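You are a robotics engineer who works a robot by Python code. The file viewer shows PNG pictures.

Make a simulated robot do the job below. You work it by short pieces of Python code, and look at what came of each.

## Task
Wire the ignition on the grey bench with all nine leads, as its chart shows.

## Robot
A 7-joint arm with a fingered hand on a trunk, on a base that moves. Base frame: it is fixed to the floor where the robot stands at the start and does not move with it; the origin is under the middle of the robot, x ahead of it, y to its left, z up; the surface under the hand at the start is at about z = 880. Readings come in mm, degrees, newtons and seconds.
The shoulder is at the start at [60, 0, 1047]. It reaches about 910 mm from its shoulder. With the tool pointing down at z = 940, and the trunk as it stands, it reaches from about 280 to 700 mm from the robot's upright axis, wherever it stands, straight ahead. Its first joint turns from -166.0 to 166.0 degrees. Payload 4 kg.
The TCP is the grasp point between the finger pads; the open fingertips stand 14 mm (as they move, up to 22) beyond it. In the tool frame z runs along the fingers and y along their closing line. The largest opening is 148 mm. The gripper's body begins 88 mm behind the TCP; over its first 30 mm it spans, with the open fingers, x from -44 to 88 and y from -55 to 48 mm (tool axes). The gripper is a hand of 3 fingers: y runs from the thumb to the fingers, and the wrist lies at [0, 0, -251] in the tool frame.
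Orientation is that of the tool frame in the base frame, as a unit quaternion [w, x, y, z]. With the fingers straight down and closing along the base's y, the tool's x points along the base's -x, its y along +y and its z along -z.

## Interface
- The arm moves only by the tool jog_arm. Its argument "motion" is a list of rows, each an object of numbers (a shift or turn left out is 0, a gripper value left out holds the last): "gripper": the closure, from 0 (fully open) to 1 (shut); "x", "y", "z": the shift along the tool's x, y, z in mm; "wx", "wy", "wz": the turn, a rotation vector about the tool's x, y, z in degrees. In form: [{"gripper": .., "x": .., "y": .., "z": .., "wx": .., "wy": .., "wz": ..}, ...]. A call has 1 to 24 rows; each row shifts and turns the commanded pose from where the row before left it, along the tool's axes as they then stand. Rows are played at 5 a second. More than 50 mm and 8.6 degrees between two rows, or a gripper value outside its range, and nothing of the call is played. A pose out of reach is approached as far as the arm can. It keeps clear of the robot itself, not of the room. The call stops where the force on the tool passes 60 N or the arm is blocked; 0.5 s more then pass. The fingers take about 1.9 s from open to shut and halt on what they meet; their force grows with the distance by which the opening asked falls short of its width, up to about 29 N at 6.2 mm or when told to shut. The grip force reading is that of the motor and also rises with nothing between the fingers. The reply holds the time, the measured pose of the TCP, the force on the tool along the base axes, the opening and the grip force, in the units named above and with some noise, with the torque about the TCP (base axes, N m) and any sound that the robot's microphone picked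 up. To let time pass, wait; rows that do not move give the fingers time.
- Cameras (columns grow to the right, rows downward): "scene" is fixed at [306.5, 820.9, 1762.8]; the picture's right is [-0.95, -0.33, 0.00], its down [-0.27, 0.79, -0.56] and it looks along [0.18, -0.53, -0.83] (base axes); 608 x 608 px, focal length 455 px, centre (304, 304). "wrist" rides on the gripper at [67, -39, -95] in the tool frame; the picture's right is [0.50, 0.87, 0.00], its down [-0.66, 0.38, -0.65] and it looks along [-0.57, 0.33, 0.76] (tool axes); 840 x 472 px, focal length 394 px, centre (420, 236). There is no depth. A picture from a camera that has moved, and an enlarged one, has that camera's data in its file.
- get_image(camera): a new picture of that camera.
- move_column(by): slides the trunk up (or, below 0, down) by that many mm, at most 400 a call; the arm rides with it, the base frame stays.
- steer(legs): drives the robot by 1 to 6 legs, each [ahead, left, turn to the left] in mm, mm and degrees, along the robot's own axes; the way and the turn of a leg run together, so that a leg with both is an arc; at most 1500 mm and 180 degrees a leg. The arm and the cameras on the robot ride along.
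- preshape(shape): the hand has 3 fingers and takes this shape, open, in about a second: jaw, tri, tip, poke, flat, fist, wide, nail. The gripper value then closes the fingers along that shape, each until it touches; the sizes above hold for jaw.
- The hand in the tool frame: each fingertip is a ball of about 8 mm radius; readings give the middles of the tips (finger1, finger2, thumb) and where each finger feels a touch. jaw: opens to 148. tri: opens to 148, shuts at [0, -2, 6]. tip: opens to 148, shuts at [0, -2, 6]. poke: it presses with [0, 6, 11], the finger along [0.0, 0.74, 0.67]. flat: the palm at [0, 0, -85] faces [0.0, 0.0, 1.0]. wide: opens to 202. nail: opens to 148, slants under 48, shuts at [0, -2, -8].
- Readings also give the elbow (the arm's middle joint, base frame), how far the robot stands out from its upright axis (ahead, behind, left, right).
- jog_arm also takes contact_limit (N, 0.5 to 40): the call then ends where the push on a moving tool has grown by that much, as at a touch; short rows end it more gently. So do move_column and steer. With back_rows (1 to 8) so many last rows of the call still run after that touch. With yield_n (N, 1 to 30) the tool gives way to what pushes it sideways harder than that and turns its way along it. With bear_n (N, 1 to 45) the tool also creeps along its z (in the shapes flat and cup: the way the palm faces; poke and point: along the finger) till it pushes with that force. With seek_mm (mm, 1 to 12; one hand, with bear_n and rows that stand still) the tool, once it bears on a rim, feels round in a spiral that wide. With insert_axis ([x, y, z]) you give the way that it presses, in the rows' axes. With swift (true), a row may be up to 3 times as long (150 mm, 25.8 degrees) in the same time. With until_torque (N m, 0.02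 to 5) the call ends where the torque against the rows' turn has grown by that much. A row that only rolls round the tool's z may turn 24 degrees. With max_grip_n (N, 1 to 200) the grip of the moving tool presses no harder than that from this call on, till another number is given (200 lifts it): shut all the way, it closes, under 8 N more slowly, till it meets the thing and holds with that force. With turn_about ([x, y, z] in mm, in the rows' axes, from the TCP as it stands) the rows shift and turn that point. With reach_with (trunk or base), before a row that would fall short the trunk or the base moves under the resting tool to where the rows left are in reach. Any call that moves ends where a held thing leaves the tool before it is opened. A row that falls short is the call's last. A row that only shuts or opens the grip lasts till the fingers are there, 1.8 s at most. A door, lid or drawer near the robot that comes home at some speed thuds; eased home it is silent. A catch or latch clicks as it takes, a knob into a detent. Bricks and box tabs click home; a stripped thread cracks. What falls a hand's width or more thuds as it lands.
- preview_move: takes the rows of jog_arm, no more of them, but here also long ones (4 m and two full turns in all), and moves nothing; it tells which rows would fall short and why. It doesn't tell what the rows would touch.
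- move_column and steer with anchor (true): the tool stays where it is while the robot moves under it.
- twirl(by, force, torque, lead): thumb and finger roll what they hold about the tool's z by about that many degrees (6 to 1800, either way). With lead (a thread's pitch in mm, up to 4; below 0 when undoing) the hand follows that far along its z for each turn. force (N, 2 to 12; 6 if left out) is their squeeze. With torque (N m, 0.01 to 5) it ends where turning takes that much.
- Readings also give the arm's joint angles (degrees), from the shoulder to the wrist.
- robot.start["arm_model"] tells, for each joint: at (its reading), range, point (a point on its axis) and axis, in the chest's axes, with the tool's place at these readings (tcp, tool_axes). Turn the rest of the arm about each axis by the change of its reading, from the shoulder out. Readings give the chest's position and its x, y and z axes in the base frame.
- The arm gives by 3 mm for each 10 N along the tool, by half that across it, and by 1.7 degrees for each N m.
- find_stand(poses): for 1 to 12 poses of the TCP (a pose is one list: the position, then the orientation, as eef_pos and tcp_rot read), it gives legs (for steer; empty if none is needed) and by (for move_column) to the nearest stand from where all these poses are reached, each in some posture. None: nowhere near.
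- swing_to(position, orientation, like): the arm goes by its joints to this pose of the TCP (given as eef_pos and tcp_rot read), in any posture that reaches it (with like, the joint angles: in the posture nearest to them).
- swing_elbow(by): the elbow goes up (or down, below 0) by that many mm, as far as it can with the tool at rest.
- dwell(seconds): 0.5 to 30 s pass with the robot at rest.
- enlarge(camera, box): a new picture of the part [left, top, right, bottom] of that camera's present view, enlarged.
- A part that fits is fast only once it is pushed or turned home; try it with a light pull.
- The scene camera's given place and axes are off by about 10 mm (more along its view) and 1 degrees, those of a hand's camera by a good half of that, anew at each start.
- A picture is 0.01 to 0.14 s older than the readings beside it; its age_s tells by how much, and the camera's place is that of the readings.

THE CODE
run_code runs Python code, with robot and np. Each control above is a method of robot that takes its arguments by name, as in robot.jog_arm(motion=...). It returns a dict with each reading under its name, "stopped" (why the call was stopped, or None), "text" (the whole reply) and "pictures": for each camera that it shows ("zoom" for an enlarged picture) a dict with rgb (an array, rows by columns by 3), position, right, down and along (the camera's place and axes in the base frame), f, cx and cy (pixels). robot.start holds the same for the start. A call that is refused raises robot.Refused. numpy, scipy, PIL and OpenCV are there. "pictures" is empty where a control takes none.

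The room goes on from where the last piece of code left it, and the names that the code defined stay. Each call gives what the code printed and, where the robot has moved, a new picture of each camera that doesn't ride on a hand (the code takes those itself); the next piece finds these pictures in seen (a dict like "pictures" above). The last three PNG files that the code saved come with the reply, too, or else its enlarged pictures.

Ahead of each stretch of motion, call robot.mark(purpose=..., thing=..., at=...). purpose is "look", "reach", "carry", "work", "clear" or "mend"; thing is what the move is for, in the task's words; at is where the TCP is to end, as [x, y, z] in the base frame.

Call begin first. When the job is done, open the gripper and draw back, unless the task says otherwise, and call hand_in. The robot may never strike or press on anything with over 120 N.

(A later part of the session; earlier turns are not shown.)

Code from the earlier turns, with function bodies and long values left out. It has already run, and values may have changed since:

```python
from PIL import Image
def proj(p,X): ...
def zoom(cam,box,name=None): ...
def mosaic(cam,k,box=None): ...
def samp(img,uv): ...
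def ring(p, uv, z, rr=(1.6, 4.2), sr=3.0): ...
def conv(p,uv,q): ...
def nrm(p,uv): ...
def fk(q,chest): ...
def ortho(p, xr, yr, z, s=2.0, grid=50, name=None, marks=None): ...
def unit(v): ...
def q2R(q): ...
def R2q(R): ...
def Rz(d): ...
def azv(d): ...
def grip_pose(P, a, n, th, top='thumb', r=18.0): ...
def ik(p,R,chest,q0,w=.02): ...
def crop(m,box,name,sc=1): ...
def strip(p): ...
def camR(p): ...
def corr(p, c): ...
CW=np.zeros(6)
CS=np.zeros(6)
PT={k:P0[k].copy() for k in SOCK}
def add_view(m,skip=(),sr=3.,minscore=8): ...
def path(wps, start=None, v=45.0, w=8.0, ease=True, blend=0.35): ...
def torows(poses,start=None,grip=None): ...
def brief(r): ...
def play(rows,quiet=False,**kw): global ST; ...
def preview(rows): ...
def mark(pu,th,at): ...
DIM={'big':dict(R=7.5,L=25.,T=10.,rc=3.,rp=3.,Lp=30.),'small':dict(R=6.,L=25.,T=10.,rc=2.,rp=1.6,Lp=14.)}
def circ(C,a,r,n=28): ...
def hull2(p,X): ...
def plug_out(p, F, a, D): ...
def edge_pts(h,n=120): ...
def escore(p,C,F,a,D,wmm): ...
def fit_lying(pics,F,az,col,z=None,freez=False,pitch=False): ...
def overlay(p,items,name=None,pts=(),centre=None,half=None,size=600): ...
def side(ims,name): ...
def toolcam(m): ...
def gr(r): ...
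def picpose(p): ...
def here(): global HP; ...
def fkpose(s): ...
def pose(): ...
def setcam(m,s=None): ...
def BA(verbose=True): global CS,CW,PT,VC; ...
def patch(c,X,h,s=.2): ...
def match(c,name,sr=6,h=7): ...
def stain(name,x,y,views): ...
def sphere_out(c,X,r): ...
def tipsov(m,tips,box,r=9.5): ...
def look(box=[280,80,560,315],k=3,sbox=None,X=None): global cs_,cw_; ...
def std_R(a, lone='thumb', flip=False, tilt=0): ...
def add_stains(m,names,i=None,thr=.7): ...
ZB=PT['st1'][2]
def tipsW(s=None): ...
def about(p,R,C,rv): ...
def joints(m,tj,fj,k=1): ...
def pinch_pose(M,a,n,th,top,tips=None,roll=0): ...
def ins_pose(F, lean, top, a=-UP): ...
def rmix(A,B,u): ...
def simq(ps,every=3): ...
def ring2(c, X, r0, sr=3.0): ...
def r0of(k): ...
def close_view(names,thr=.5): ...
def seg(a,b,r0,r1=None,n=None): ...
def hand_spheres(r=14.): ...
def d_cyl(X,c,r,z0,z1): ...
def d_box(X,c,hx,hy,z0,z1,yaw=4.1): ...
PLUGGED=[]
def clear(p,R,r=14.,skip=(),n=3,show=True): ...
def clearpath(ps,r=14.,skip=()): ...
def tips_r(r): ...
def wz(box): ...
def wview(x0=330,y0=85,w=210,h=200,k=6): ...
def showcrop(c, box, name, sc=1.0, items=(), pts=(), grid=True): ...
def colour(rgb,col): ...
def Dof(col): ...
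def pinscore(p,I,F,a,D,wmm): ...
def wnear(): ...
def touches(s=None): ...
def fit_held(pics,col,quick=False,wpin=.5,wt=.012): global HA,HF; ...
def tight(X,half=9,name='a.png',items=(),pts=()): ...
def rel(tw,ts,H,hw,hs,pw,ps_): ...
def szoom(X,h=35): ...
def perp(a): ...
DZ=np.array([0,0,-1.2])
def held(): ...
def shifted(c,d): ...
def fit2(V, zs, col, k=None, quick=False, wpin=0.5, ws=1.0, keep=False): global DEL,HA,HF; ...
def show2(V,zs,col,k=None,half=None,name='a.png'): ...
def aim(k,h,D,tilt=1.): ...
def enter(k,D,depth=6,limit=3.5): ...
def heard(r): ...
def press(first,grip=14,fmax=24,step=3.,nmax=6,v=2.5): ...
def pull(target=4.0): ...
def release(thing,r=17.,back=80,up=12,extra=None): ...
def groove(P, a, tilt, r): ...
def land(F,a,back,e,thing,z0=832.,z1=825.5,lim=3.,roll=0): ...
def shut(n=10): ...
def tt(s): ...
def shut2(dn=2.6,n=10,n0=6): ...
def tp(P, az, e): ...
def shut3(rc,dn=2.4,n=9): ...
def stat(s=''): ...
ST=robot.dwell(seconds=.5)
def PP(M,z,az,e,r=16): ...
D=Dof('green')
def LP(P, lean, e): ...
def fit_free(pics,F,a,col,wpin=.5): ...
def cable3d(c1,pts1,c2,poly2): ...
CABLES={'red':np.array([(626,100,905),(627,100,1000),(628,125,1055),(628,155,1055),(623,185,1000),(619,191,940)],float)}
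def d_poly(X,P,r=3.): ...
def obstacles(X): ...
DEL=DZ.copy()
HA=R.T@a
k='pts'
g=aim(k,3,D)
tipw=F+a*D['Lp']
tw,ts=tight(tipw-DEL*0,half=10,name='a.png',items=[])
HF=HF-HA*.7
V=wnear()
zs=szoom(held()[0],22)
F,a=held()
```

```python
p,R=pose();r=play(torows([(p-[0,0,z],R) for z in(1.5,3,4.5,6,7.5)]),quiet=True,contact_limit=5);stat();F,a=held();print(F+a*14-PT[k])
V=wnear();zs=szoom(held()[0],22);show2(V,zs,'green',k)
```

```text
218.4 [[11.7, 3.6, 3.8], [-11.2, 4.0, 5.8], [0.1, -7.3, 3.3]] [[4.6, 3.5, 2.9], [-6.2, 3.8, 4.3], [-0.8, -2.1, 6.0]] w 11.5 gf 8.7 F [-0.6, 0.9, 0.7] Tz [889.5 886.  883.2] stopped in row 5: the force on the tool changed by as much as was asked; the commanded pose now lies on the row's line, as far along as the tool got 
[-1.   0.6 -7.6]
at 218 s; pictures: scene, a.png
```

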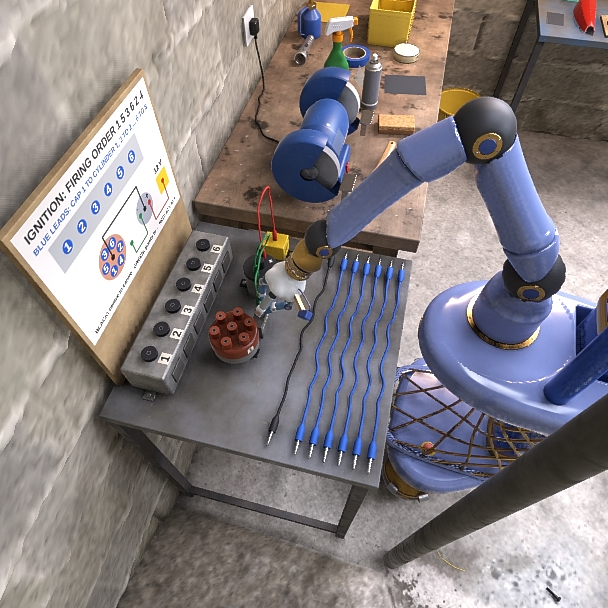

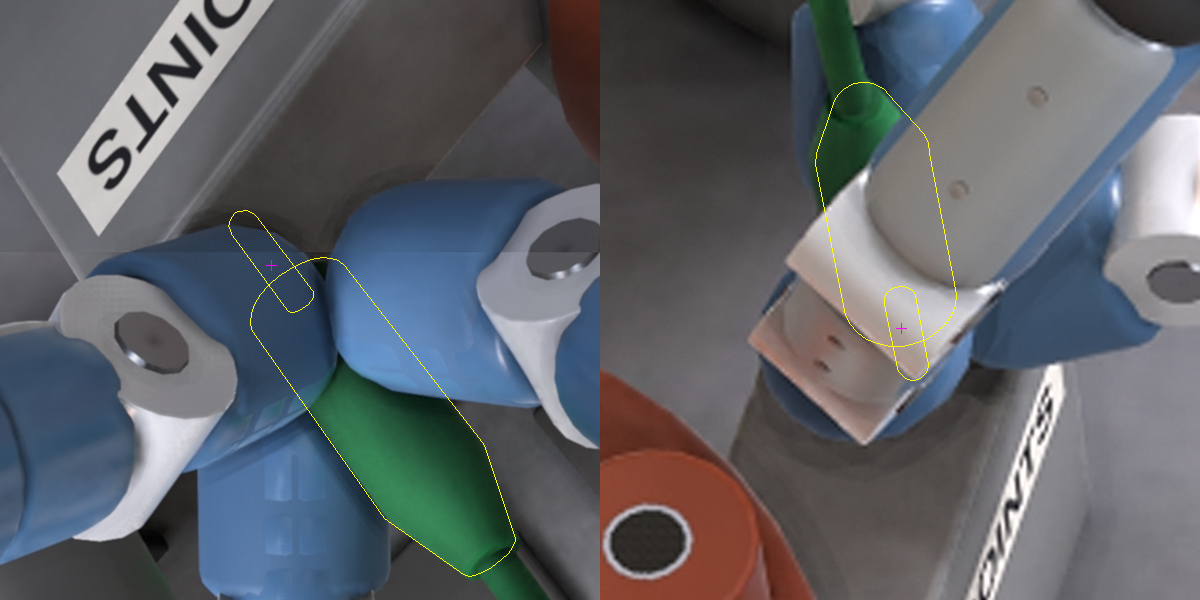

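```python
ok=press(10,nmax=3);stat()
if ok: pull();stat()
V=wnear();Image.fromarray(V['rgb']).resize((540,607)).save('a.png')
```

```text
down 5.6 F [-2.4, -0.5, 9.1] gf 13.8 heard: snap 
 219.6 [[10.5, 2.5, 4.4], [-11.2, 4.0, 5.8], [0.6, -5.8, 1.8]] [[4.6, 4.7, 4.3], [-5.6, 4.1, 4.6], [-0.4, -1.8, 5.3]] w 11.5 gf 13.8 F [-2.4, -0.5, 9.1] Tz [882.7 880.5 879.7]  heard: snap
  pull: up 1.6 F [-2.7, -0.3, -4.9] [-1.48, 1.06, -5.35]  
 220.7 [[10.1, 1.2, 4.3], [-11.5, 3.2, 4.8], [-0.5, -7.4, 2.7]] [[4.3, 3.0, 3.9], [-6.5, 2.3, 4.3], [0.4, -2.1, 6.2]] w 10.6 gf 13.5 F [-2.7, -0.3, -4.9] Tz [883.7 882.4 879.6]
at 221 s; pictures: scene, a.png
```

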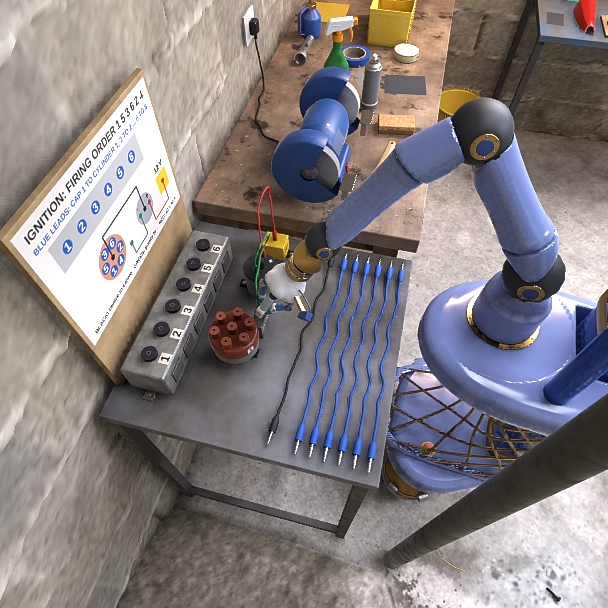

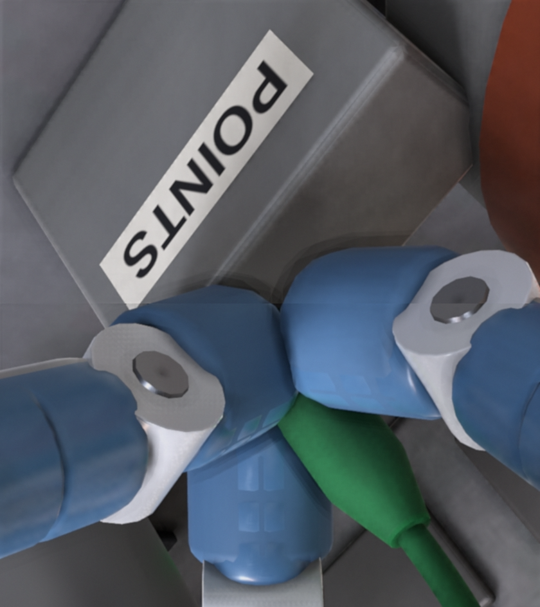

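```python
PLUGGED.append('pts');CABLES.pop('g',None)
HF0,HA0=HF.copy(),HA.copy()
def nominal(th=45,back=21,h=3,r=13.5):
    t=np.radians(th);a=np.array([0,-np.sin(t),np.cos(t)]);dn=np.array([0,np.cos(t),np.sin(t)])
    return np.array([0,r/2-2,4.5])+dn*h+a*back,a
def scan(k,filled,th=45,leans=range(94,305,15),back=21):
    global HF,HA,PLUGGED
    keep=(HF,HA,PLUGGED);HF,HA=nominal(th,back);PLUGGED=keep[2]+filled;out=[]
    for l in leans:
        g=ins_pose(PT[k],l,'thumb');out.append(int(round(clear(*g,13.,show=False,skip=('t'+k,'coiltower' if k=='coilc' else '')))))
    HF,HA,PLUGGED=keep;print(k.ljust(6),str(filled).ljust(50),' '.join('%4d'%v for v in out))
print(' '*57,' '.join('%4d'%v for v in range(94,305,15)))
for th in(45,35):
    print('theta',th)
    scan('capc',[],th);scan('cap3',['capc'],th);scan('cap6',['capc'],th);scan('cap6',['capc','cap3'],th);scan('cap3',['capc','cap6'],th)
    scan('cap2',['capc','cap6','cap3'],th);scan('cap5',['capc','cap6','cap3'],th);scan('cap1',['capc','cap5'],th);scan('cap4',['capc','cap1','cap2'],th)
    scan('cap6',['cap3'],th);scan('capc',['cap3','cap6'],th);scan('capc',['cap3','cap6','cap2'],th);scan('capc',['cap3','cap6','cap2','cap5'],th);scan('coilc',[],th)
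```

```text
94  109  124  139  154  169  184  199  214  229  244  259  274  289  304
theta 45
capc   []                                                    2    2    5    2    2    2    5    2    2    2    5    2    2    2    5
cap3   ['capc']                                             10    4   -1   -4   -1    2    1   -8  -16   -8    1    2   -1   -4   -1
cap6   ['capc']                                             -1    2    1   -8  -16   -8    1    2    0   -4   -1    4   10   14   19
cap6   ['capc', 'cap3']                                    -16   -8    1   -8  -16   -8   -1    2    0   -4   -1    4   10   14   19
cap3   ['capc', 'cap6']                                     10    4   -1   -4   -1    2   -1   -8  -16   -8    1   -8  -16   -8   -1
cap2   ['capc', 'cap6', 'cap3']                            -16   -8   -1    2    0   -3   -1    4   10   14   19   14   10    4   -1
cap5   ['capc', 'cap6', 'cap3']                             10   14   19   14   10    4   -1   -4   -1    2   -1   -8  -16   -8  -16
cap1   ['capc', 'cap5']                                      0   -3   -1    4   10   14   19   14   10    4   -1   -4   -1    2   -1
cap4   ['capc', 'cap1', 'cap2']                            -16   -8   -1    4    0   -4   -1    4   10    4   -1   -4   -1    4   -1
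cap6   ['cap3']                                            -16   -8    1    2    0   -4   -1    2    2    2    5   10   16   20   19
capc   ['cap3', 'cap6']                                     -1   -4   -1    2    2    2    5    2    2    2   -1   -4   -1    2   -1
capc   ['cap3', 'cap6', 'cap2']                             -1   -4   -1    2    2    2   -1   -3   -1    2   -1   -8  -16   -8   -1
capc   ['cap3', 'cap6', 'cap2', 'cap5']                    -16   -8   -1    2   -1   -4   -1   -3   -1    2   -1   -8  -16   -8   -1
coilc  []                                                  -10   -5    2    8    8    2   -5  -11   -8   -2   -1   -6  -32  -12   -7
theta 35
capc   []                                                    5    6    8    6    5    6    8    6    5    6    8    6    5    6    8
cap3   ['capc']                                              8    2   -2   -2    3    6    2   -8  -17   -8    2    6    3   -2   -2
cap6   ['capc']                                              3    6    2   -8  -17   -8    2    6    3   -2   -2    2    8   13   18
cap6   ['capc', 'cap3']                                    -17   -8    1   -8  -17   -8   -2    2    3   -2   -2    2    8   13   18
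cap3   ['capc', 'cap6']                                      8    2   -2   -2    3    2   -2   -8  -17   -8    2   -8  -17   -8   -2
cap2   ['capc', 'cap6', 'cap3']                            -17   -8   -2    2    3   -2   -2    2    8   13   18   13    8    2   -2
cap5   ['capc', 'cap6', 'cap3']                              8   13   18   13    8    2   -2   -2    3    2   -2   -8  -17   -8  -14
cap1   ['capc', 'cap5']                                      3   -2   -2    2    8   13   18   13    8    2   -2   -2    3    2   -2
cap4   ['capc', 'cap1', 'cap2']                            -17   -8   -2    2    3   -2   -2    2    8    2   -2   -2    3    2   -2
cap6   ['cap3']                                            -17   -8    1    6    3   -2   -2    2    5    6    8   13   17   19   18
capc   ['cap3', 'cap6']                                      3   -2   -2    2    5    6    8    6    5    2   -2   -2    3    2   -2
capc   ['cap3', 'cap6', 'cap2']                              3   -2   -2    2    5    2   -2   -2    3    2   -2   -8  -17   -8   -2
capc   ['cap3', 'cap6', 'cap2', 'cap5']                    -17   -8   -2    2    3   -2   -2   -2    3    2   -2   -8  -17   -8   -2
coilc  []                                                   -8   -5    2    8    6   -1   -7  -12   -8  -10  -12  -16  -30  -19  -16
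at 221 s; pictures: none, as the robot has not moved
```

```python
DB=DIM['big']
zs=szoom(np.array([466,545,827.]),22)
F,a=fit_lying([zs],np.array([466,560]),94,'black',z=ZB+7.8)
overlay(zs,[(F,a,DB)],name='a.png')
GF,Ga=F.copy(),a.copy();azb=np.degrees(np.arctan2(a[1],a[0]))
p,R=pose();g=PP(GF-Ga*22,848,azb,45,18.5)
s=(p+[0,0,11]-R[:,2]*35,R)
extra=[(p+[-10,0,20]-R[:,2]*75,rmix(R,g[1],.1)),(np.array([485,410,950.]),rmix(R,g[1],.55)),(g[0]+[3,-22,38],rmix(R,g[1],.95)),g]
ps=path(extra,start=s,v=35);clearpath(ps,18.5);simq(ps,4)
```

```text
black face [465.1 563.7 826.8] az 91.7 pitch 0.0 score 0.22
clearance [33, 61, 64, 59, 55, 53, 54, 54, 50, 46, 46, 43, 41, 44, 50, 56, 56, 56]
[(33.1, 'plug pts', 'f1-tip'), (44.0, 'plug minus', 'f2-tip'), (45.1, 'tcap4', 'f1-tip')]
[548.  305.9 939.8] [  8.  19.  23. 117.  -0.  15.  -0.] 0.0 elbow [ 189.6  165.  1354.5] wrist [ 432.3  249.8 1155.3] cam [ 454.8  343.3 1010.1]
[510.5 344.3 961.5] [  4.  17.  21. 111.   8.  34.  23.] 0.0 elbow [ 181.7  176.6 1358. ] wrist [ 444.2  275.8 1193.6] cam [ 461.1  390.6 1063.7]
[488.1 406.6 948.3] [ -1.  23.  21. 106.  19.  41.  45.] 0.0 elbow [ 211.8  187.8 1342.9] wrist [ 465.3  306.8 1177.5] cam [ 489.4  439.  1066.6]
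[475.5 475.2 919. ] [ -3.  32.  23. 103.  33.  39.  61.] 0.0 elbow [ 252.3  197.  1316. ] wrist [ 478.4  333.7 1126.2] cam [ 520.5  474.7 1033.1]
[466.4 539.1 867.3] [ -3.  43.  29. 104.  50.  29.  66.] 0.0 elbow [ 301.1  200.8 1270.4] wrist [ 472.   363.4 1046.5] cam [533.7 503.4 963.4]
[465.7 544.  858.8] [ -3.  45.  29. 104.  51.  28.  65.] 0.0 elbow [ 307.3  200.9 1263.3] wrist [ 470.9  366.6 1036.3] cam [533.8 506.4 953.5]
at 221 s; pictures: a.png
```

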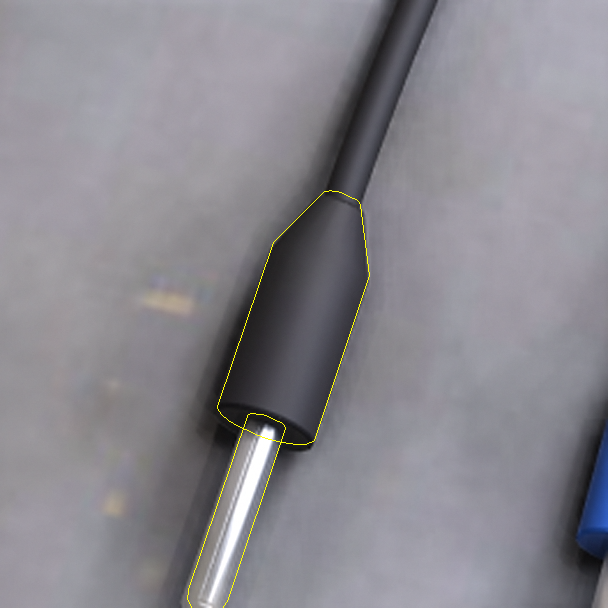

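```python
def release2(thing,extra,nxt,r=17.,r2=18.5,back=35,up=11,v=35):
    p,R=pose();z=R[:,2]
    ps=[(p+[0,0,u*up]-z*b,R) for u,b in((.15,.5),(.4,5),(.7,16),(1,back))]
    ps2=path(extra,start=ps[-1],v=v);rows=torows(ps+ps2)
    for i,rw in enumerate(rows): rw['gripper']=gr(r if i<8 else r2)
    n=min(7,len(rows)-1)
    if len(rows)<=24:
        mark('reach',nxt,extra[-1][0]);return play(rows,quiet=True)
    mark('clear',thing,(ps+ps2)[n-1][0]);r_=play(rows[:n],quiet=True)
    if r_['stopped']: return r_
    mark('reach',nxt,extra[-1][0]);return play(rows[n:],quiet=True)
p,R=pose();z=R[:,2]
ps=[(p+[0,0,u*11]-z*b,R) for u,b in((.15,.5),(.4,5),(.7,16),(1,35))]
ps2=path(extra,start=ps[-1],v=35);rows=torows(ps+ps2)
for i,rw in enumerate(rows): rw['gripper']=gr(16.5 if i<8 else 18.5)
mark('clear','green lead',ps2[1][0]);r=play(rows[:6],quiet=True);stat()
mark('reach','black lead',g[0]);r=play(torows(ps2[2:],grip=gr(18.5)),quiet=True);stat()
V=wnear();zs=szoom(GF,28)
F,a=fit_free([V,zs],GF,Ga,'black')
side([overlay(q,[(F,a,DB)],centre=F-a*3,half=45) for q in(V,zs)],'a.png')
z=zoom('scene',[200,170,350,320],'b.png')
```

```text
222.4 [[14.3, 7.7, 5.7], [-14.7, 7.5, 6.0], [0.4, -15.8, 5.9]] [None, None, None] w 15.9 gf 0.0 F [0.0, 0.1, 0.0] Tz [967.  961.4 954.1]  
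 226.2 [[16.1, 9.2, 5.3], [-16.9, 9.0, 6.0], [-0.5, -18.4, 5.6]] [None, None, None] w 20.2 gf 0.0 F [0.1, -0.1, -1.0] Tz [848.6 848.2 867.9]  
black face [465.1 564.6 827.5] az 91.2 pitch 0.6 score 0.73 tip [464.4 594.6 827.8]
at 226 s; pictures: scene, a.png, b.png
```

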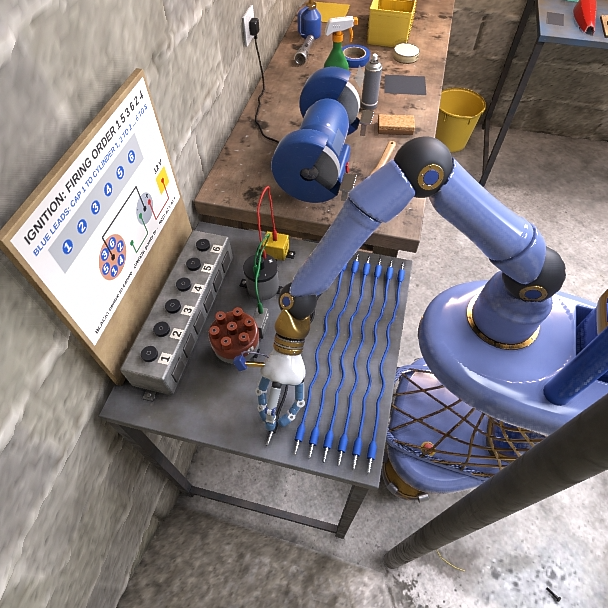

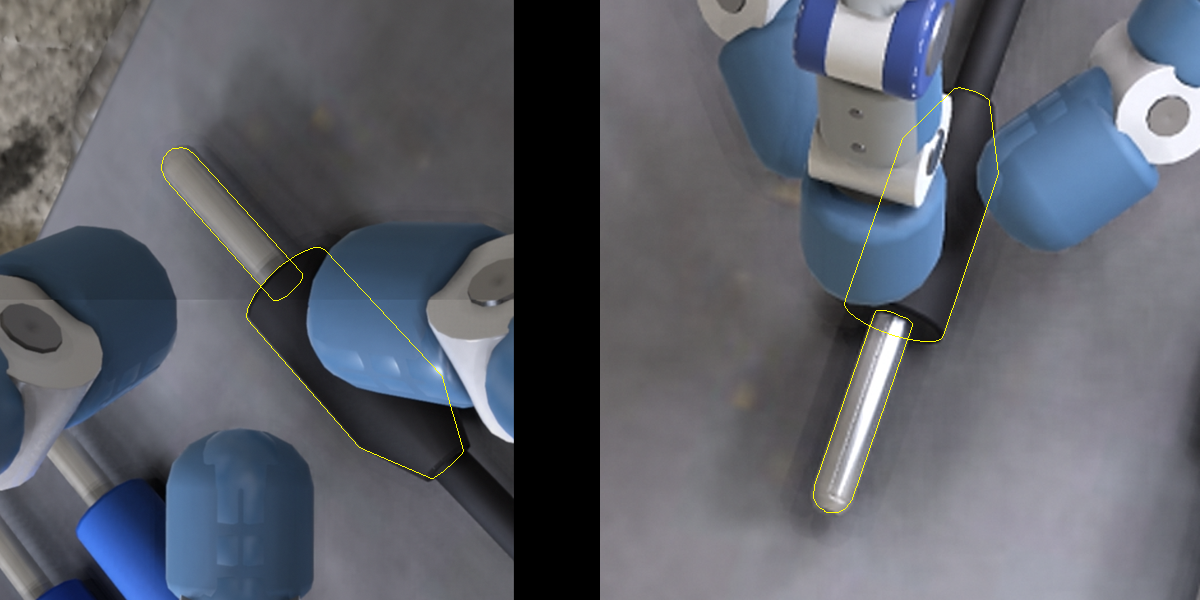

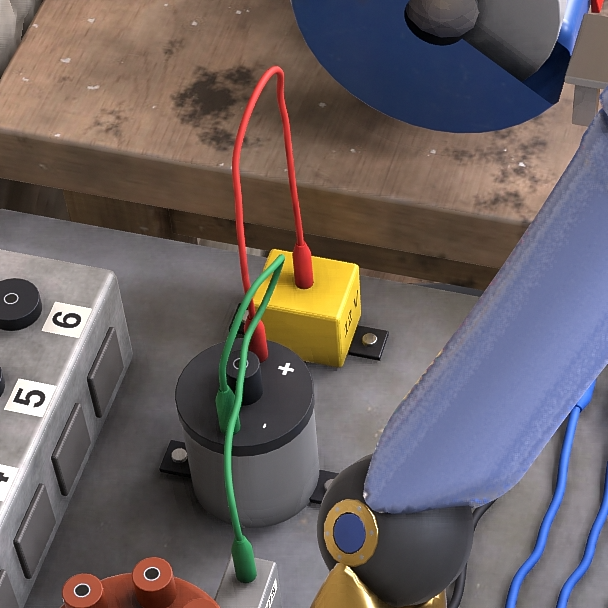

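```python
GF,Ga=F.copy(),azv(91.3);GF[2]=827.5
land(GF,Ga,21.5,45,'black lead',z0=832)
shut3(13.6,dn=2.4,n=9)
p,R=pose();DEL=DZ.copy();HF=R.T@(GF+[0,0,1]-p);HA=R.T@Ga
mark('carry','black lead',p+[2,-3,22])
r=play(torows([(p+[0,0,3],R),(p+[0,-1,9],R),(p+[1,-2,16],R),(p+[2,-3,22],R)]),quiet=True);stat('up')
V=wnear();zs=szoom(held()[0],28);fit2(V,zs,'black',quick=True);show2(V,zs,'black')
```

```text
landed stopped in row 13: the force on the tool changed by as much as was asked; the commanded pose now lies on the row's line, as far along as the tool got tips [[481.5, 542.2, 829.4], [448.5, 541.8, 829.0], [464.3, 561.4, 848.7]] F [0.1, 0.8, 2.3] touch [[12.1, 11.6, 14.9], [-12.2, 13.4, 14.8], None]
shut 230.4 [[13.1, 5.1, 5.0], [-13.0, 5.1, 3.8], [-0.4, -10.8, 4.0]] [[7.2, 5.7, 5.6], [-8.2, 4.5, 4.3], [-0.3, -7.0, 7.9]] w 17.1 gf 8.6 F [-0.4, 0.2, 0.9] Tz [828.9 829.7 840.8]  
up 231.7 [[13.1, 5.1, 5.0], [-12.8, 6.1, 3.9], [-0.1, -9.9, 3.0]] [[7.2, 5.3, 5.2], [-7.0, 4.3, 4.2], [0.1, -5.9, 8.6]] w 16.6 gf 9.3 F [-0.1, -0.7, -0.1] Tz [852.2 852.3 864.3]  
fit: change [-0.3, 1.6, 0.1, 0.4, 1.4, 1.0] scores [0.5299999713897705, 0.7599999904632568] [1.5] theta 43.7 grip 22.1 off [-0.6, 1.4, 1.4] DEL [-0.6  0.3 -2. ] | tip [466.3 593.5 847.4] tilt [-0.8, 57.3]
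at 232 s; pictures: scene, a.png
```

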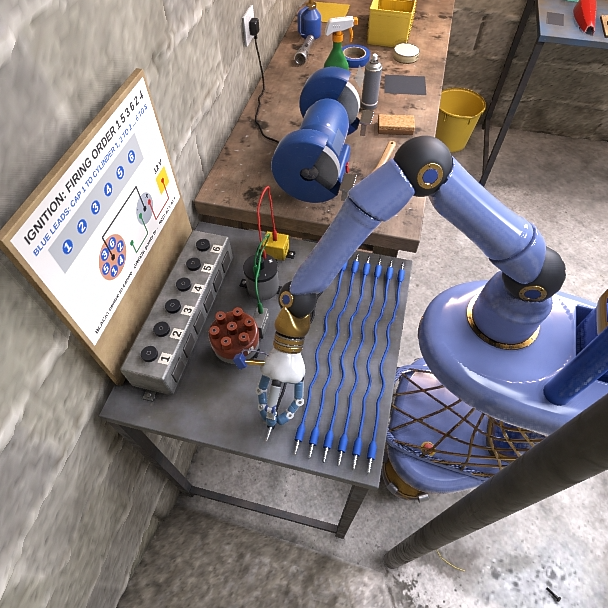

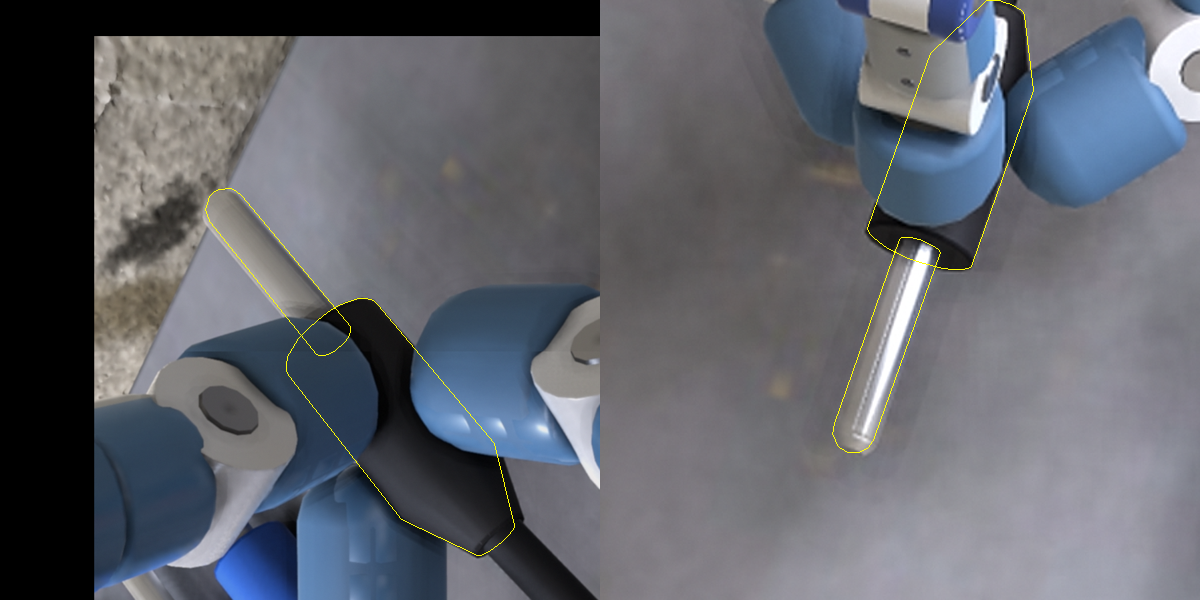

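```python
def pinclear(ps,k=None):
    out=[]
    for p_,R_ in ps:
        X=np.array([p_+R_@(HF+HA*t) for t in(0,15,30)]);out.append(min(d.min() for n_,d in obstacles(X).items())-3)
    print('pin clearance',np.round(out).astype(int).tolist())
CABLES['green']=np.array([(615,247,940),(612,250,1020),(597,283,1060),(582,315,1000),(580,320,905)],float)
k='capc';D=DB;p,R=pose()
hov=ins_pose(PT[k]+[0,0,D['Lp']+12],184,'thumb')
wps=[(p+[6,4,55],rmix(R,hov[1],.08)),(np.array([520,520,995.]),rmix(R,hov[1],.5)),(hov[0]+[-14,26,24],rmix(R,hov[1],.93)),hov]
ps=path(wps,v=28,w=7.5);clearpath(ps,13.);pinclear(ps);simq(ps,4);rows=torows(ps);print(len(rows))
t=preview(rows)
if 'every row' in t:
    mark('carry','black lead',hov[0]);r=play(rows,quiet=True);stat()
    V=wnear();zs=szoom(held()[0]-[0,0,10],25);fit2(V,zs,'black',k);show2(V,zs,'black',k)
```

```text
clearance [58, 68, 76, 83, 90, 98, 101, 97, 92, 87, 83, 78, 74, 72, 69, 67, 61, 49, 43]
[(43.3, 'tcapc', 'thumb-tip'), (43.9, 'cable green', 'f2-mid'), (45.2, 'tcap1', 'thumb-tip')]
pin clearance [155, 154, 150, 143, 137, 131, 127, 122, 116, 108, 97, 85, 70, 53, 40, 33, 27, 14, 9]
[469.5 542.9 872.9] [ -4.  43.  28. 103.  49.  30.  67.] 0.0 elbow [ 298.3  205.4 1272.9] wrist [ 474.4  368.6 1053.5] cam [536.2 508.3 969.9]
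[490.4 536.7 943. ] [-18.  33.  15.  93.  26.  41.  78.] 0.0 elbow [ 247.   244.7 1311.2] wrist [ 482.4  410.5 1159.9] cam [ 532.3  542.7 1058.1]
[517.8 518.3 985.8] [-27.  29.   8.  86.   4.  47.  76.] 0.0 elbow [ 220.1  265.7 1323.1] wrist [ 470.1  447.4 1221.8] cam [ 516.1  563.1 1099.9]
[ 552.6  475.7 1003.4] [-32.  25.   4.  90. -15.  41.  66.] 0.0 elbow [ 198.3  267.  1335. ] wrist [ 448.5  446.4 1229.9] cam [ 501.8  541.1 1093.8]
[ 590.   422.8 1005.3] [-37.  22.  -6. 102. -39.  25.  64.] 0.0 elbow [ 178.5  264.6 1345.2] wrist [ 428.2  410.7 1196.8] cam [ 497.8  485.8 1055.9]
[600.1 404.1 988.1] [-41.  23. -14. 106. -49.  17.  69.] 0.0 elbow [ 178.3  273.7 1342.3] wrist [ 427.2  392.  1169.6] cam [ 501.1  463.7 1029. ]
19
preview: every row is in reach
fingertips at the last pose, as now bent (base frame): [[605.0, 417.0, 988.0], [607.0, 391.0, 989.0], [594.0, 403.0, 979.0]]
 235.9 [[13.4, 6.0, 3.8], [-12.8, 6.1, 3.9], [-0.1, -9.9, 3.0]] [[7.5, 6.0, 4.5], [-6.2, 6.0, 5.4], [0.3, -4.4, 8.3]] w 16.5 gf 8.8 F [-0.9, 0.3, 0.2] Tz [988.2 988.6 978. ]  
capc ring 0.95 [ 0.2 -0.5  0. ]
fit: change [1.3, -0.0, -1.5, 6.5, -6.1, 0.2] scores [0.49000000953674316, 0.33000001311302185] [1.37, 1.36, 1.33, 1.34, 1.36] theta 50.2 grip 21.4 off [0.5, 1.5, 1.4] DEL [ 0.2  0.3 -1.6] | tip [-6.7  6.7 11.4] tilt [-6.6, 5.7]
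at 236 s; pictures: scene, a.png
```

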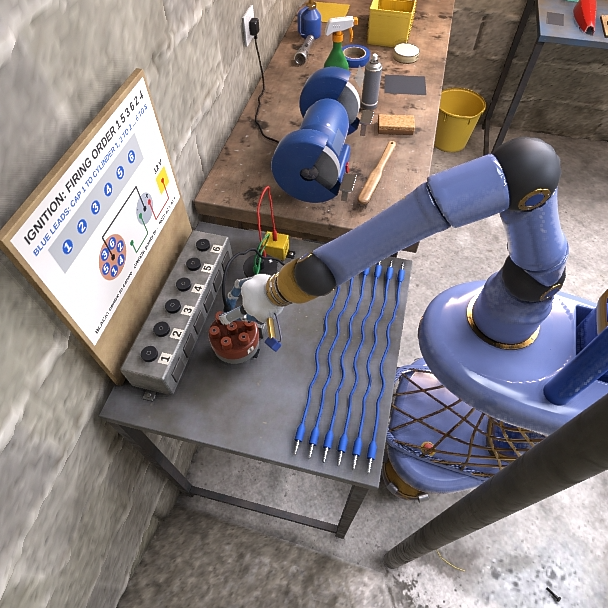

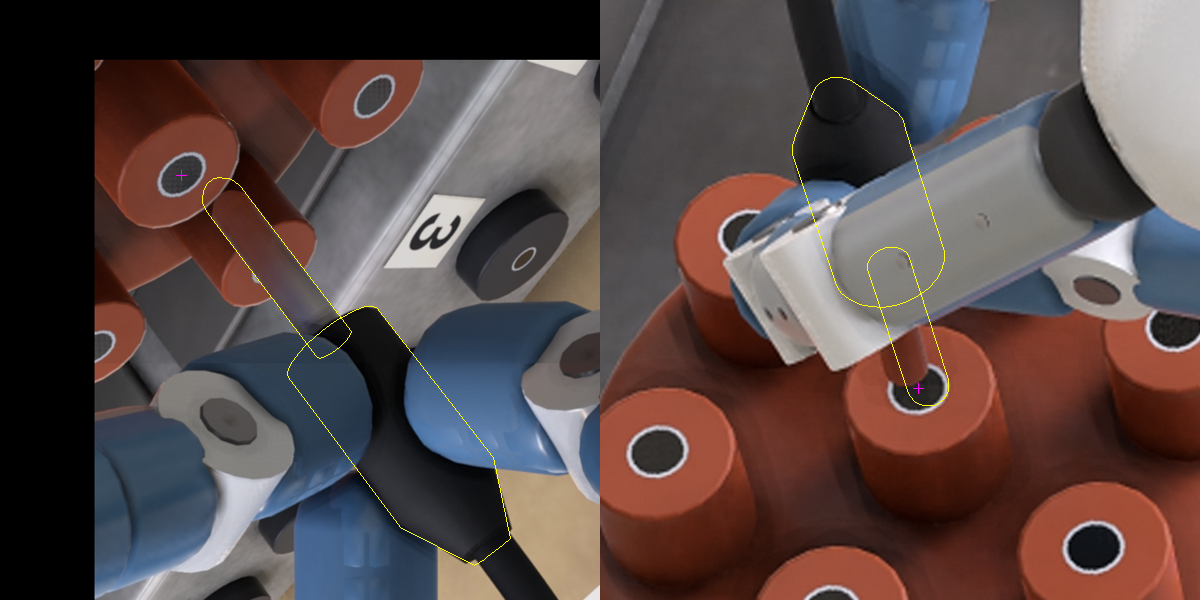

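```python
tw,ts=tight(PT[k]+[-2,2,12],half=16,name='a.png')
```

```text
at 236 s; pictures: a.png
```

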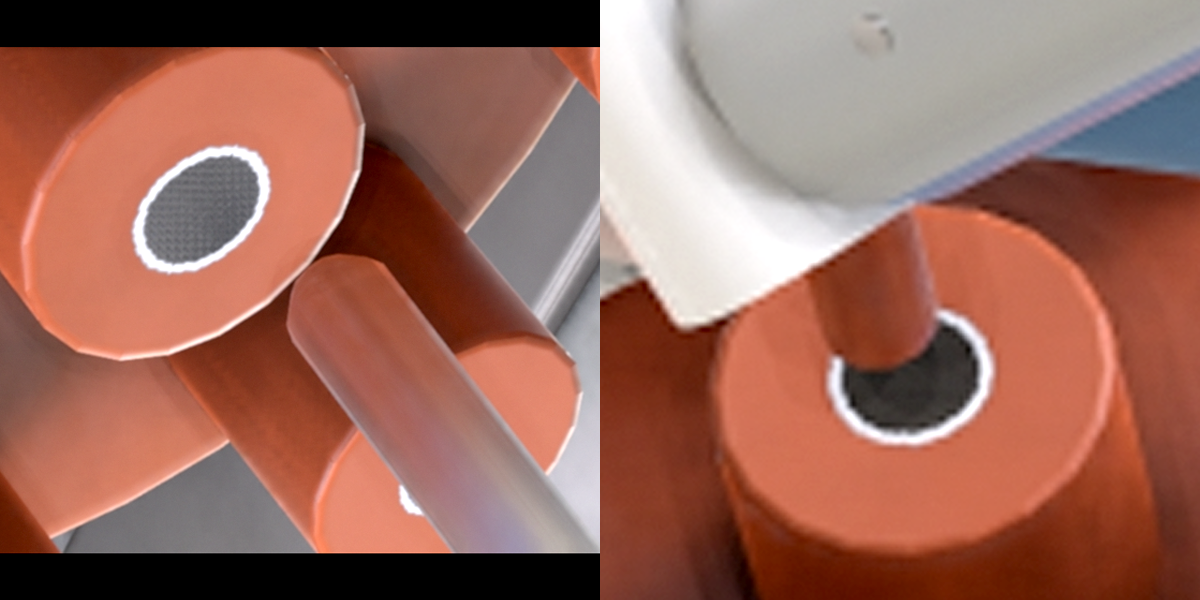

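```python
def setball(Bw,D,rb=2.6):
    # Bw: centre of the pin's rounded end in the base frame; keep the point between the fingers
    global HF,HA
    p,R=pose();T=np.array(ST['fingertips']);M=(T[0]+T[1])/2;C=HF+HA*((M-HF)@HA);B=R.T@(Bw-DEL-p)
    HA=unit(B-C);HF=B-HA*(D['Lp']-rb);F,a=held();print('set: theta',round(np.degrees(np.arccos(HA[2])),1),'grip',round((HF-C)@HA,1),'tilt',np.degrees(a[:2]).round(1))
d=rel(tw,ts,PT[k],(202,209),(310,375),(345,312),(278,310))
setball(PT[k]+d,D)
fit2(V,zs,'black',k,quick=True,wpin=1.5);show2(V,zs,'black',k)
```

```text
ball centre from hole [-1.8  3.8 13.5] [0.02, 0.02]
set: theta 44.7 grip 21.3 tilt [-1.1  2.6]
capc ring 0.95 [ 0.2 -0.5  0. ]
fit: change [-0.1, 0.1, 0.3, 1.0, -1.0, 0.6] scores [1.600000023841858, 0.8199999928474426] [2.67] theta 45.7 grip 21.7 off [0.4, 1.5, 1.5] DEL [ 0.5  0.1 -1.8] | tip [-2.4  4.5 10.4] tilt [-2.2, 3.5]
at 236 s; pictures: a.png
```

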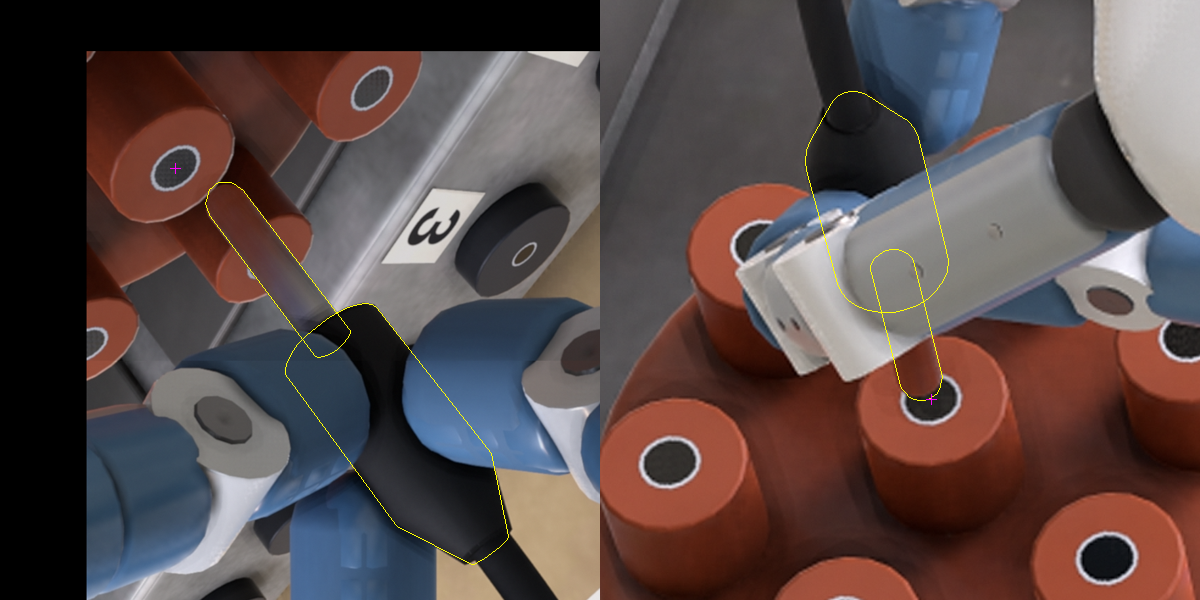

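```python
def lineup(k,col,thing,h=3):
    global V,zs
    D=Dof(col);g=aim(k,h,D);mark('carry',thing,g[0]);r=play(torows(path([g],v=5,w=3.5)),quiet=True);stat()
    V=wnear();zs=szoom(held()[0]-[0,0,10],25);fit2(V,zs,col,k,quick=True,keep=True,wpin=1.5);show2(V,zs,col,k)
lineup(k,'black','black lead')
```

```text
237.4 [[12.4, 5.2, 3.7], [-13.2, 3.8, 4.3], [-0.1, -9.9, 3.0]] [[7.0, 3.7, 4.9], [-7.6, 4.9, 3.4], [0.0, -5.5, 8.3]] w 16.1 gf 8.9 F [-0.4, 0.5, -1.3] Tz [980.  980.6 970.7]  
capc ring 0.94 [-1.3 -0.2  0. ]
fit: change [-0.1, -0.9, 0.4, 1.6, -0.1, -0.2] scores [1.340000033378601, 0.6200000047683716] [2.43] theta 45.9 grip 21.0 off [1.1, 1.6, 1.5] DEL [ 1.   0.8 -1.2] | tip [-0.7  1.   3.6] tilt [-0.1, 1.6]
at 237 s; pictures: scene, a.png
```

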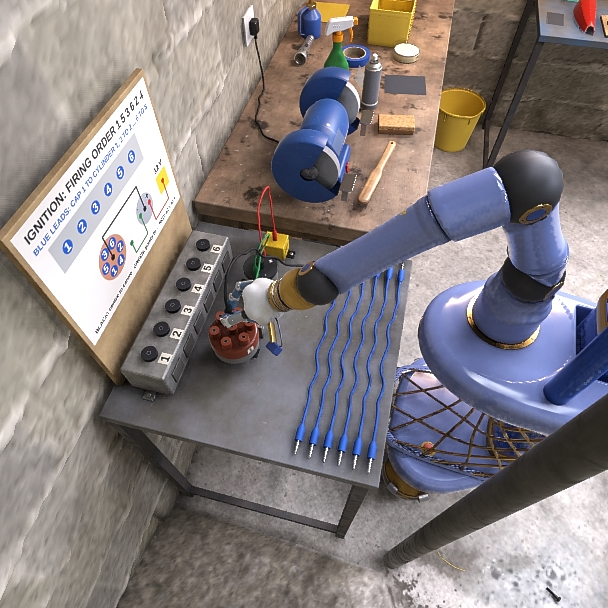

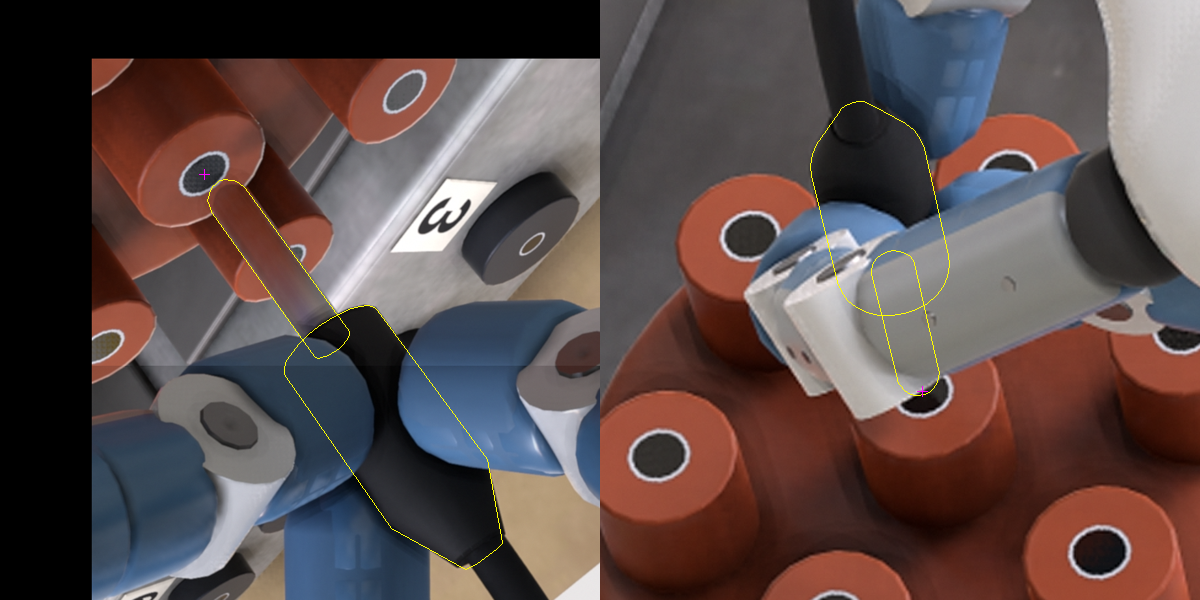

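```python
mark('work','black lead',aim(k,-30,D,0.)[0]);t=enter(k,D,depth=12,limit=4)
V=wnear();zs=szoom(held()[0],25);show2(V,zs,'black',k)
```

```text
t 239.7 pos [599.9, 402.7, 965.6] q [0.288, 0.613, 0.687, 0.263] F [-0.7, 0.1, 1.9] M [0.05, 0.03, 0.0] w 17.1 gf 8.8 stop None
  tips [[12.7, 5.4, 3.2], [-12.9, 5.5, 4.8], [-0.3, -9.0, 2.3]] J [-52.4, 27.3, -25.7, 108.2, -59.3, 13.2, 81.3]
  > touch: [[6.8, 5.2, 5.0], [-7.7, 5.8, 3.6], [-0.4, -4.1, 6.7]]
  > joints allow a turn about the tool's z of: [210.0, -260.0]
tip from hole [ -0.1   1.  -10.8]
at 240 s; pictures: scene, a.png
```

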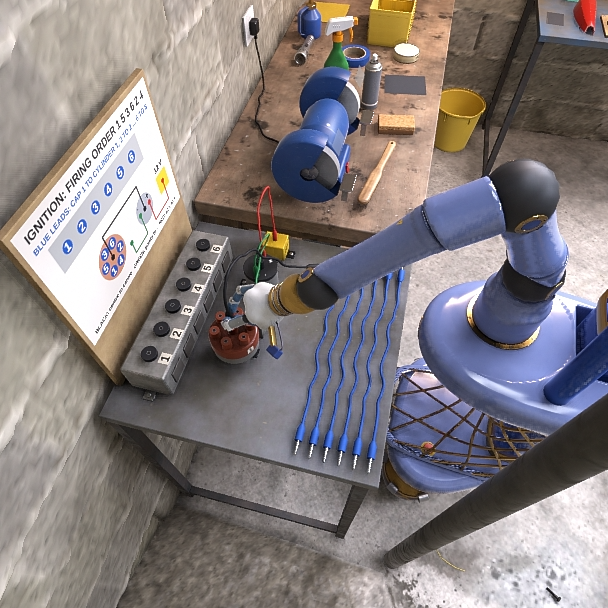

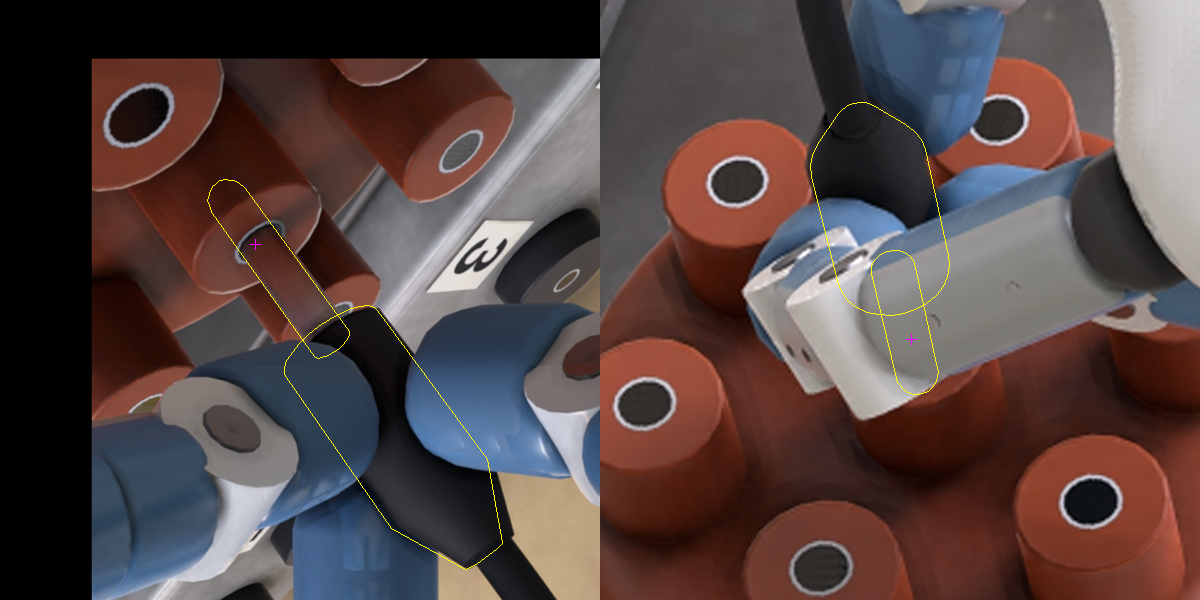

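```python
ok=press(22,v=3.,nmax=5,fmax=26);stat()
if ok: pull();stat()
V=wnear();Image.fromarray(V['rgb']).resize((540,607)).save('a.png')
z=zoom('scene',[200,200,370,370],'b.png')
```

```text
down 19.2 F [-1.8, 1.5, 9.8] gf 13.8  
  down 21.1 F [0.2, 1.0, 10.0] gf 14.2 heard: snap 
 242.5 [[12.8, 7.4, 3.7], [-12.5, 7.2, 3.6], [0.3, -5.9, 1.1]] [[8.3, 7.2, 5.1], [-6.4, 7.9, 3.7], [-0.3, -2.3, 7.5]] w 16.6 gf 14.2 F [0.2, 1.0, 10.0] Tz [946.2 947.9 939.3]  heard: snap
  pull: up 2.7 F [0.6, 0.9, -1.6] [0.18, 1.85, -2.01]  
 243.7 [[12.4, 6.2, 4.3], [-11.6, 4.6, 3.6], [0.3, -8.0, 2.4]] [[8.0, 4.7, 5.1], [-7.0, 5.9, 3.7], [0.1, -5.7, 8.9]] w 16.6 gf 13.9 F [0.6, 0.9, -1.6] Tz [947.5 948.6 939.6]
at 244 s; pictures: scene, a.png, b.png
```

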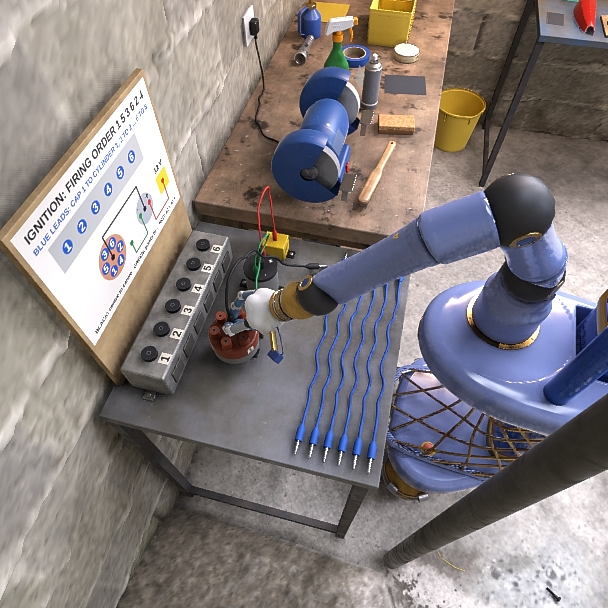

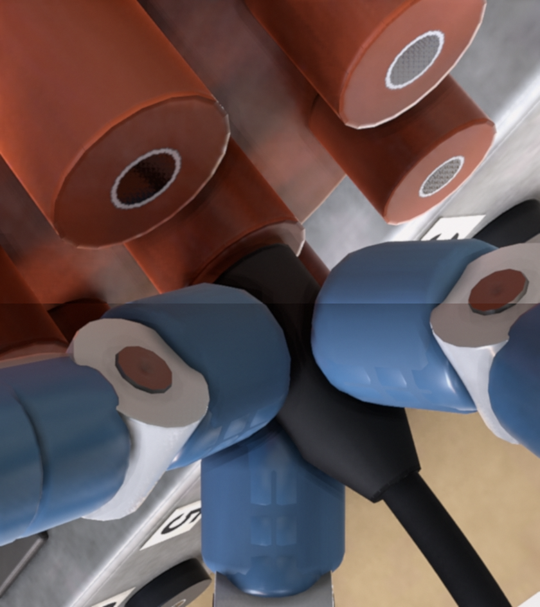

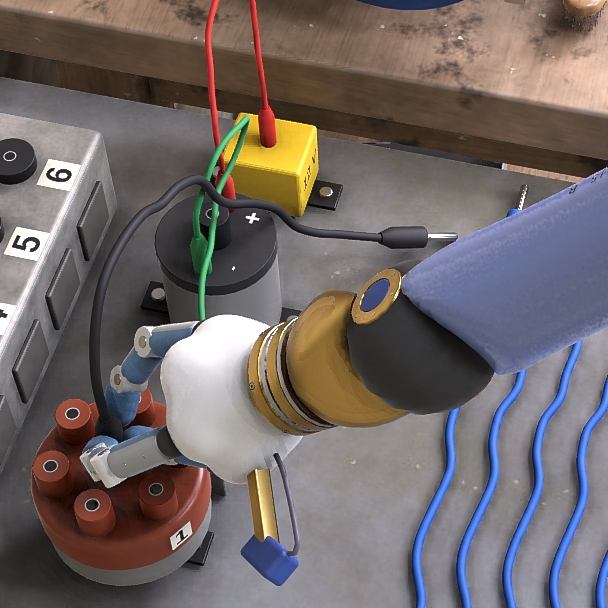

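```python
r=pull(4.5);stat()
PLUGGED.append('capc')
g=tp([478,175,925],232,76)
p,R=pose();z_=R[:,2]
ps=[(p+[0,0,u*11]-z_*b,R) for u,b in((.15,.5),(.4,5),(.7,16),(1,35))]
ps2=path([(p+[-10,0,15]-z_*80,rmix(R,g[1],.1)),(np.array([485,290,985.]),rmix(R,g[1],.6)),g],start=ps[-1],v=35);clearpath(ps+ps2,19);simq(ps+ps2,4)
if ST['force'][2]<-3:
    mark('clear','black lead',g[0]);r=play(torows(ps+ps2,grip=gr(19)),quiet=True);stat()
    W=corr(setcam(mosaic('wrist',2)),CW);Image.fromarray(W['rgb']).resize((1260,708)).save('b.png')
    z=corr(zoom('scene',[205,195,355,345],'a.png'),CS)
```

```text
pull: up 0.5 F [-1.4, 1.6, -6.8] [-1.81, 1.36, -7.5]  
 244.6 [[12.7, 4.6, 3.5], [-11.6, 4.6, 3.6], [0.0, -9.1, 2.9]] [[7.7, 4.6, 5.3], [-6.6, 5.1, 4.2], [0.7, -7.0, 9.5]] w 15.7 gf 13.2 F [-1.4, 1.6, -6.8] Tz [947.4 949.2 939. ]  
clearance [0, 2, 8, 26, 41, 60, 55, 45, 43, 50, 58, 70, 74, 66, 64, 64]
[(-0.1, 'plug capc', 'f1-tip'), (2.4, 'tcap4', 'thumb-tip'), (3.7, 'tcapc', 'thumb-tip')]
[599.8 401.9 949.5] [-55.  30. -29. 109. -61.  11.  85.] 0.0 elbow [ 175.4  321.4 1323.6] wrist [ 420.6  400.4 1125.3] cam [499.3 463.6 983.3]
[562.6 401.6 993.6] [-52.  19. -22. 113. -54.  19.  73.] 0.0 elbow [ 146.8  276.2 1354.1] wrist [ 388.6  398.8 1174.5] cam [ 461.9  461.6 1029.5]
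[505.2 336.8 999.1] [-29.  11.  -6. 112. -12.  36.   7.] 0.0 elbow [ 136.   216.7 1371.2] wrist [ 405.   331.7 1229.2] cam [ 408.6  379.2 1061.6]
[481.5 233.2 955.4] [-15.  19.  -5. 104.  -5.  56. -30.] 0.0 elbow [ 189.9  207.2 1352.9] wrist [ 475.5  256.6 1205.2] cam [ 405.   264.1 1046.1]
[478. 175. 925.] [-10.  27.  -5.  99.  -9.  64. -42.] 0.0 elbow [ 233.3  202.6 1329.5] wrist [ 515.4  222.8 1168.5] cam [ 416.1  204.5 1026.6]
 248.2 [[15.3, 9.9, 6.6], [-17.4, 9.8, 5.9], [0.5, -19.2, 6.6]] [None, None, None] w 21.2 gf 0.1 F [0.1, -0.5, -0.6] Tz [917.6 918.4 924.7]
at 248 s; pictures: scene, b.png, a.png
```

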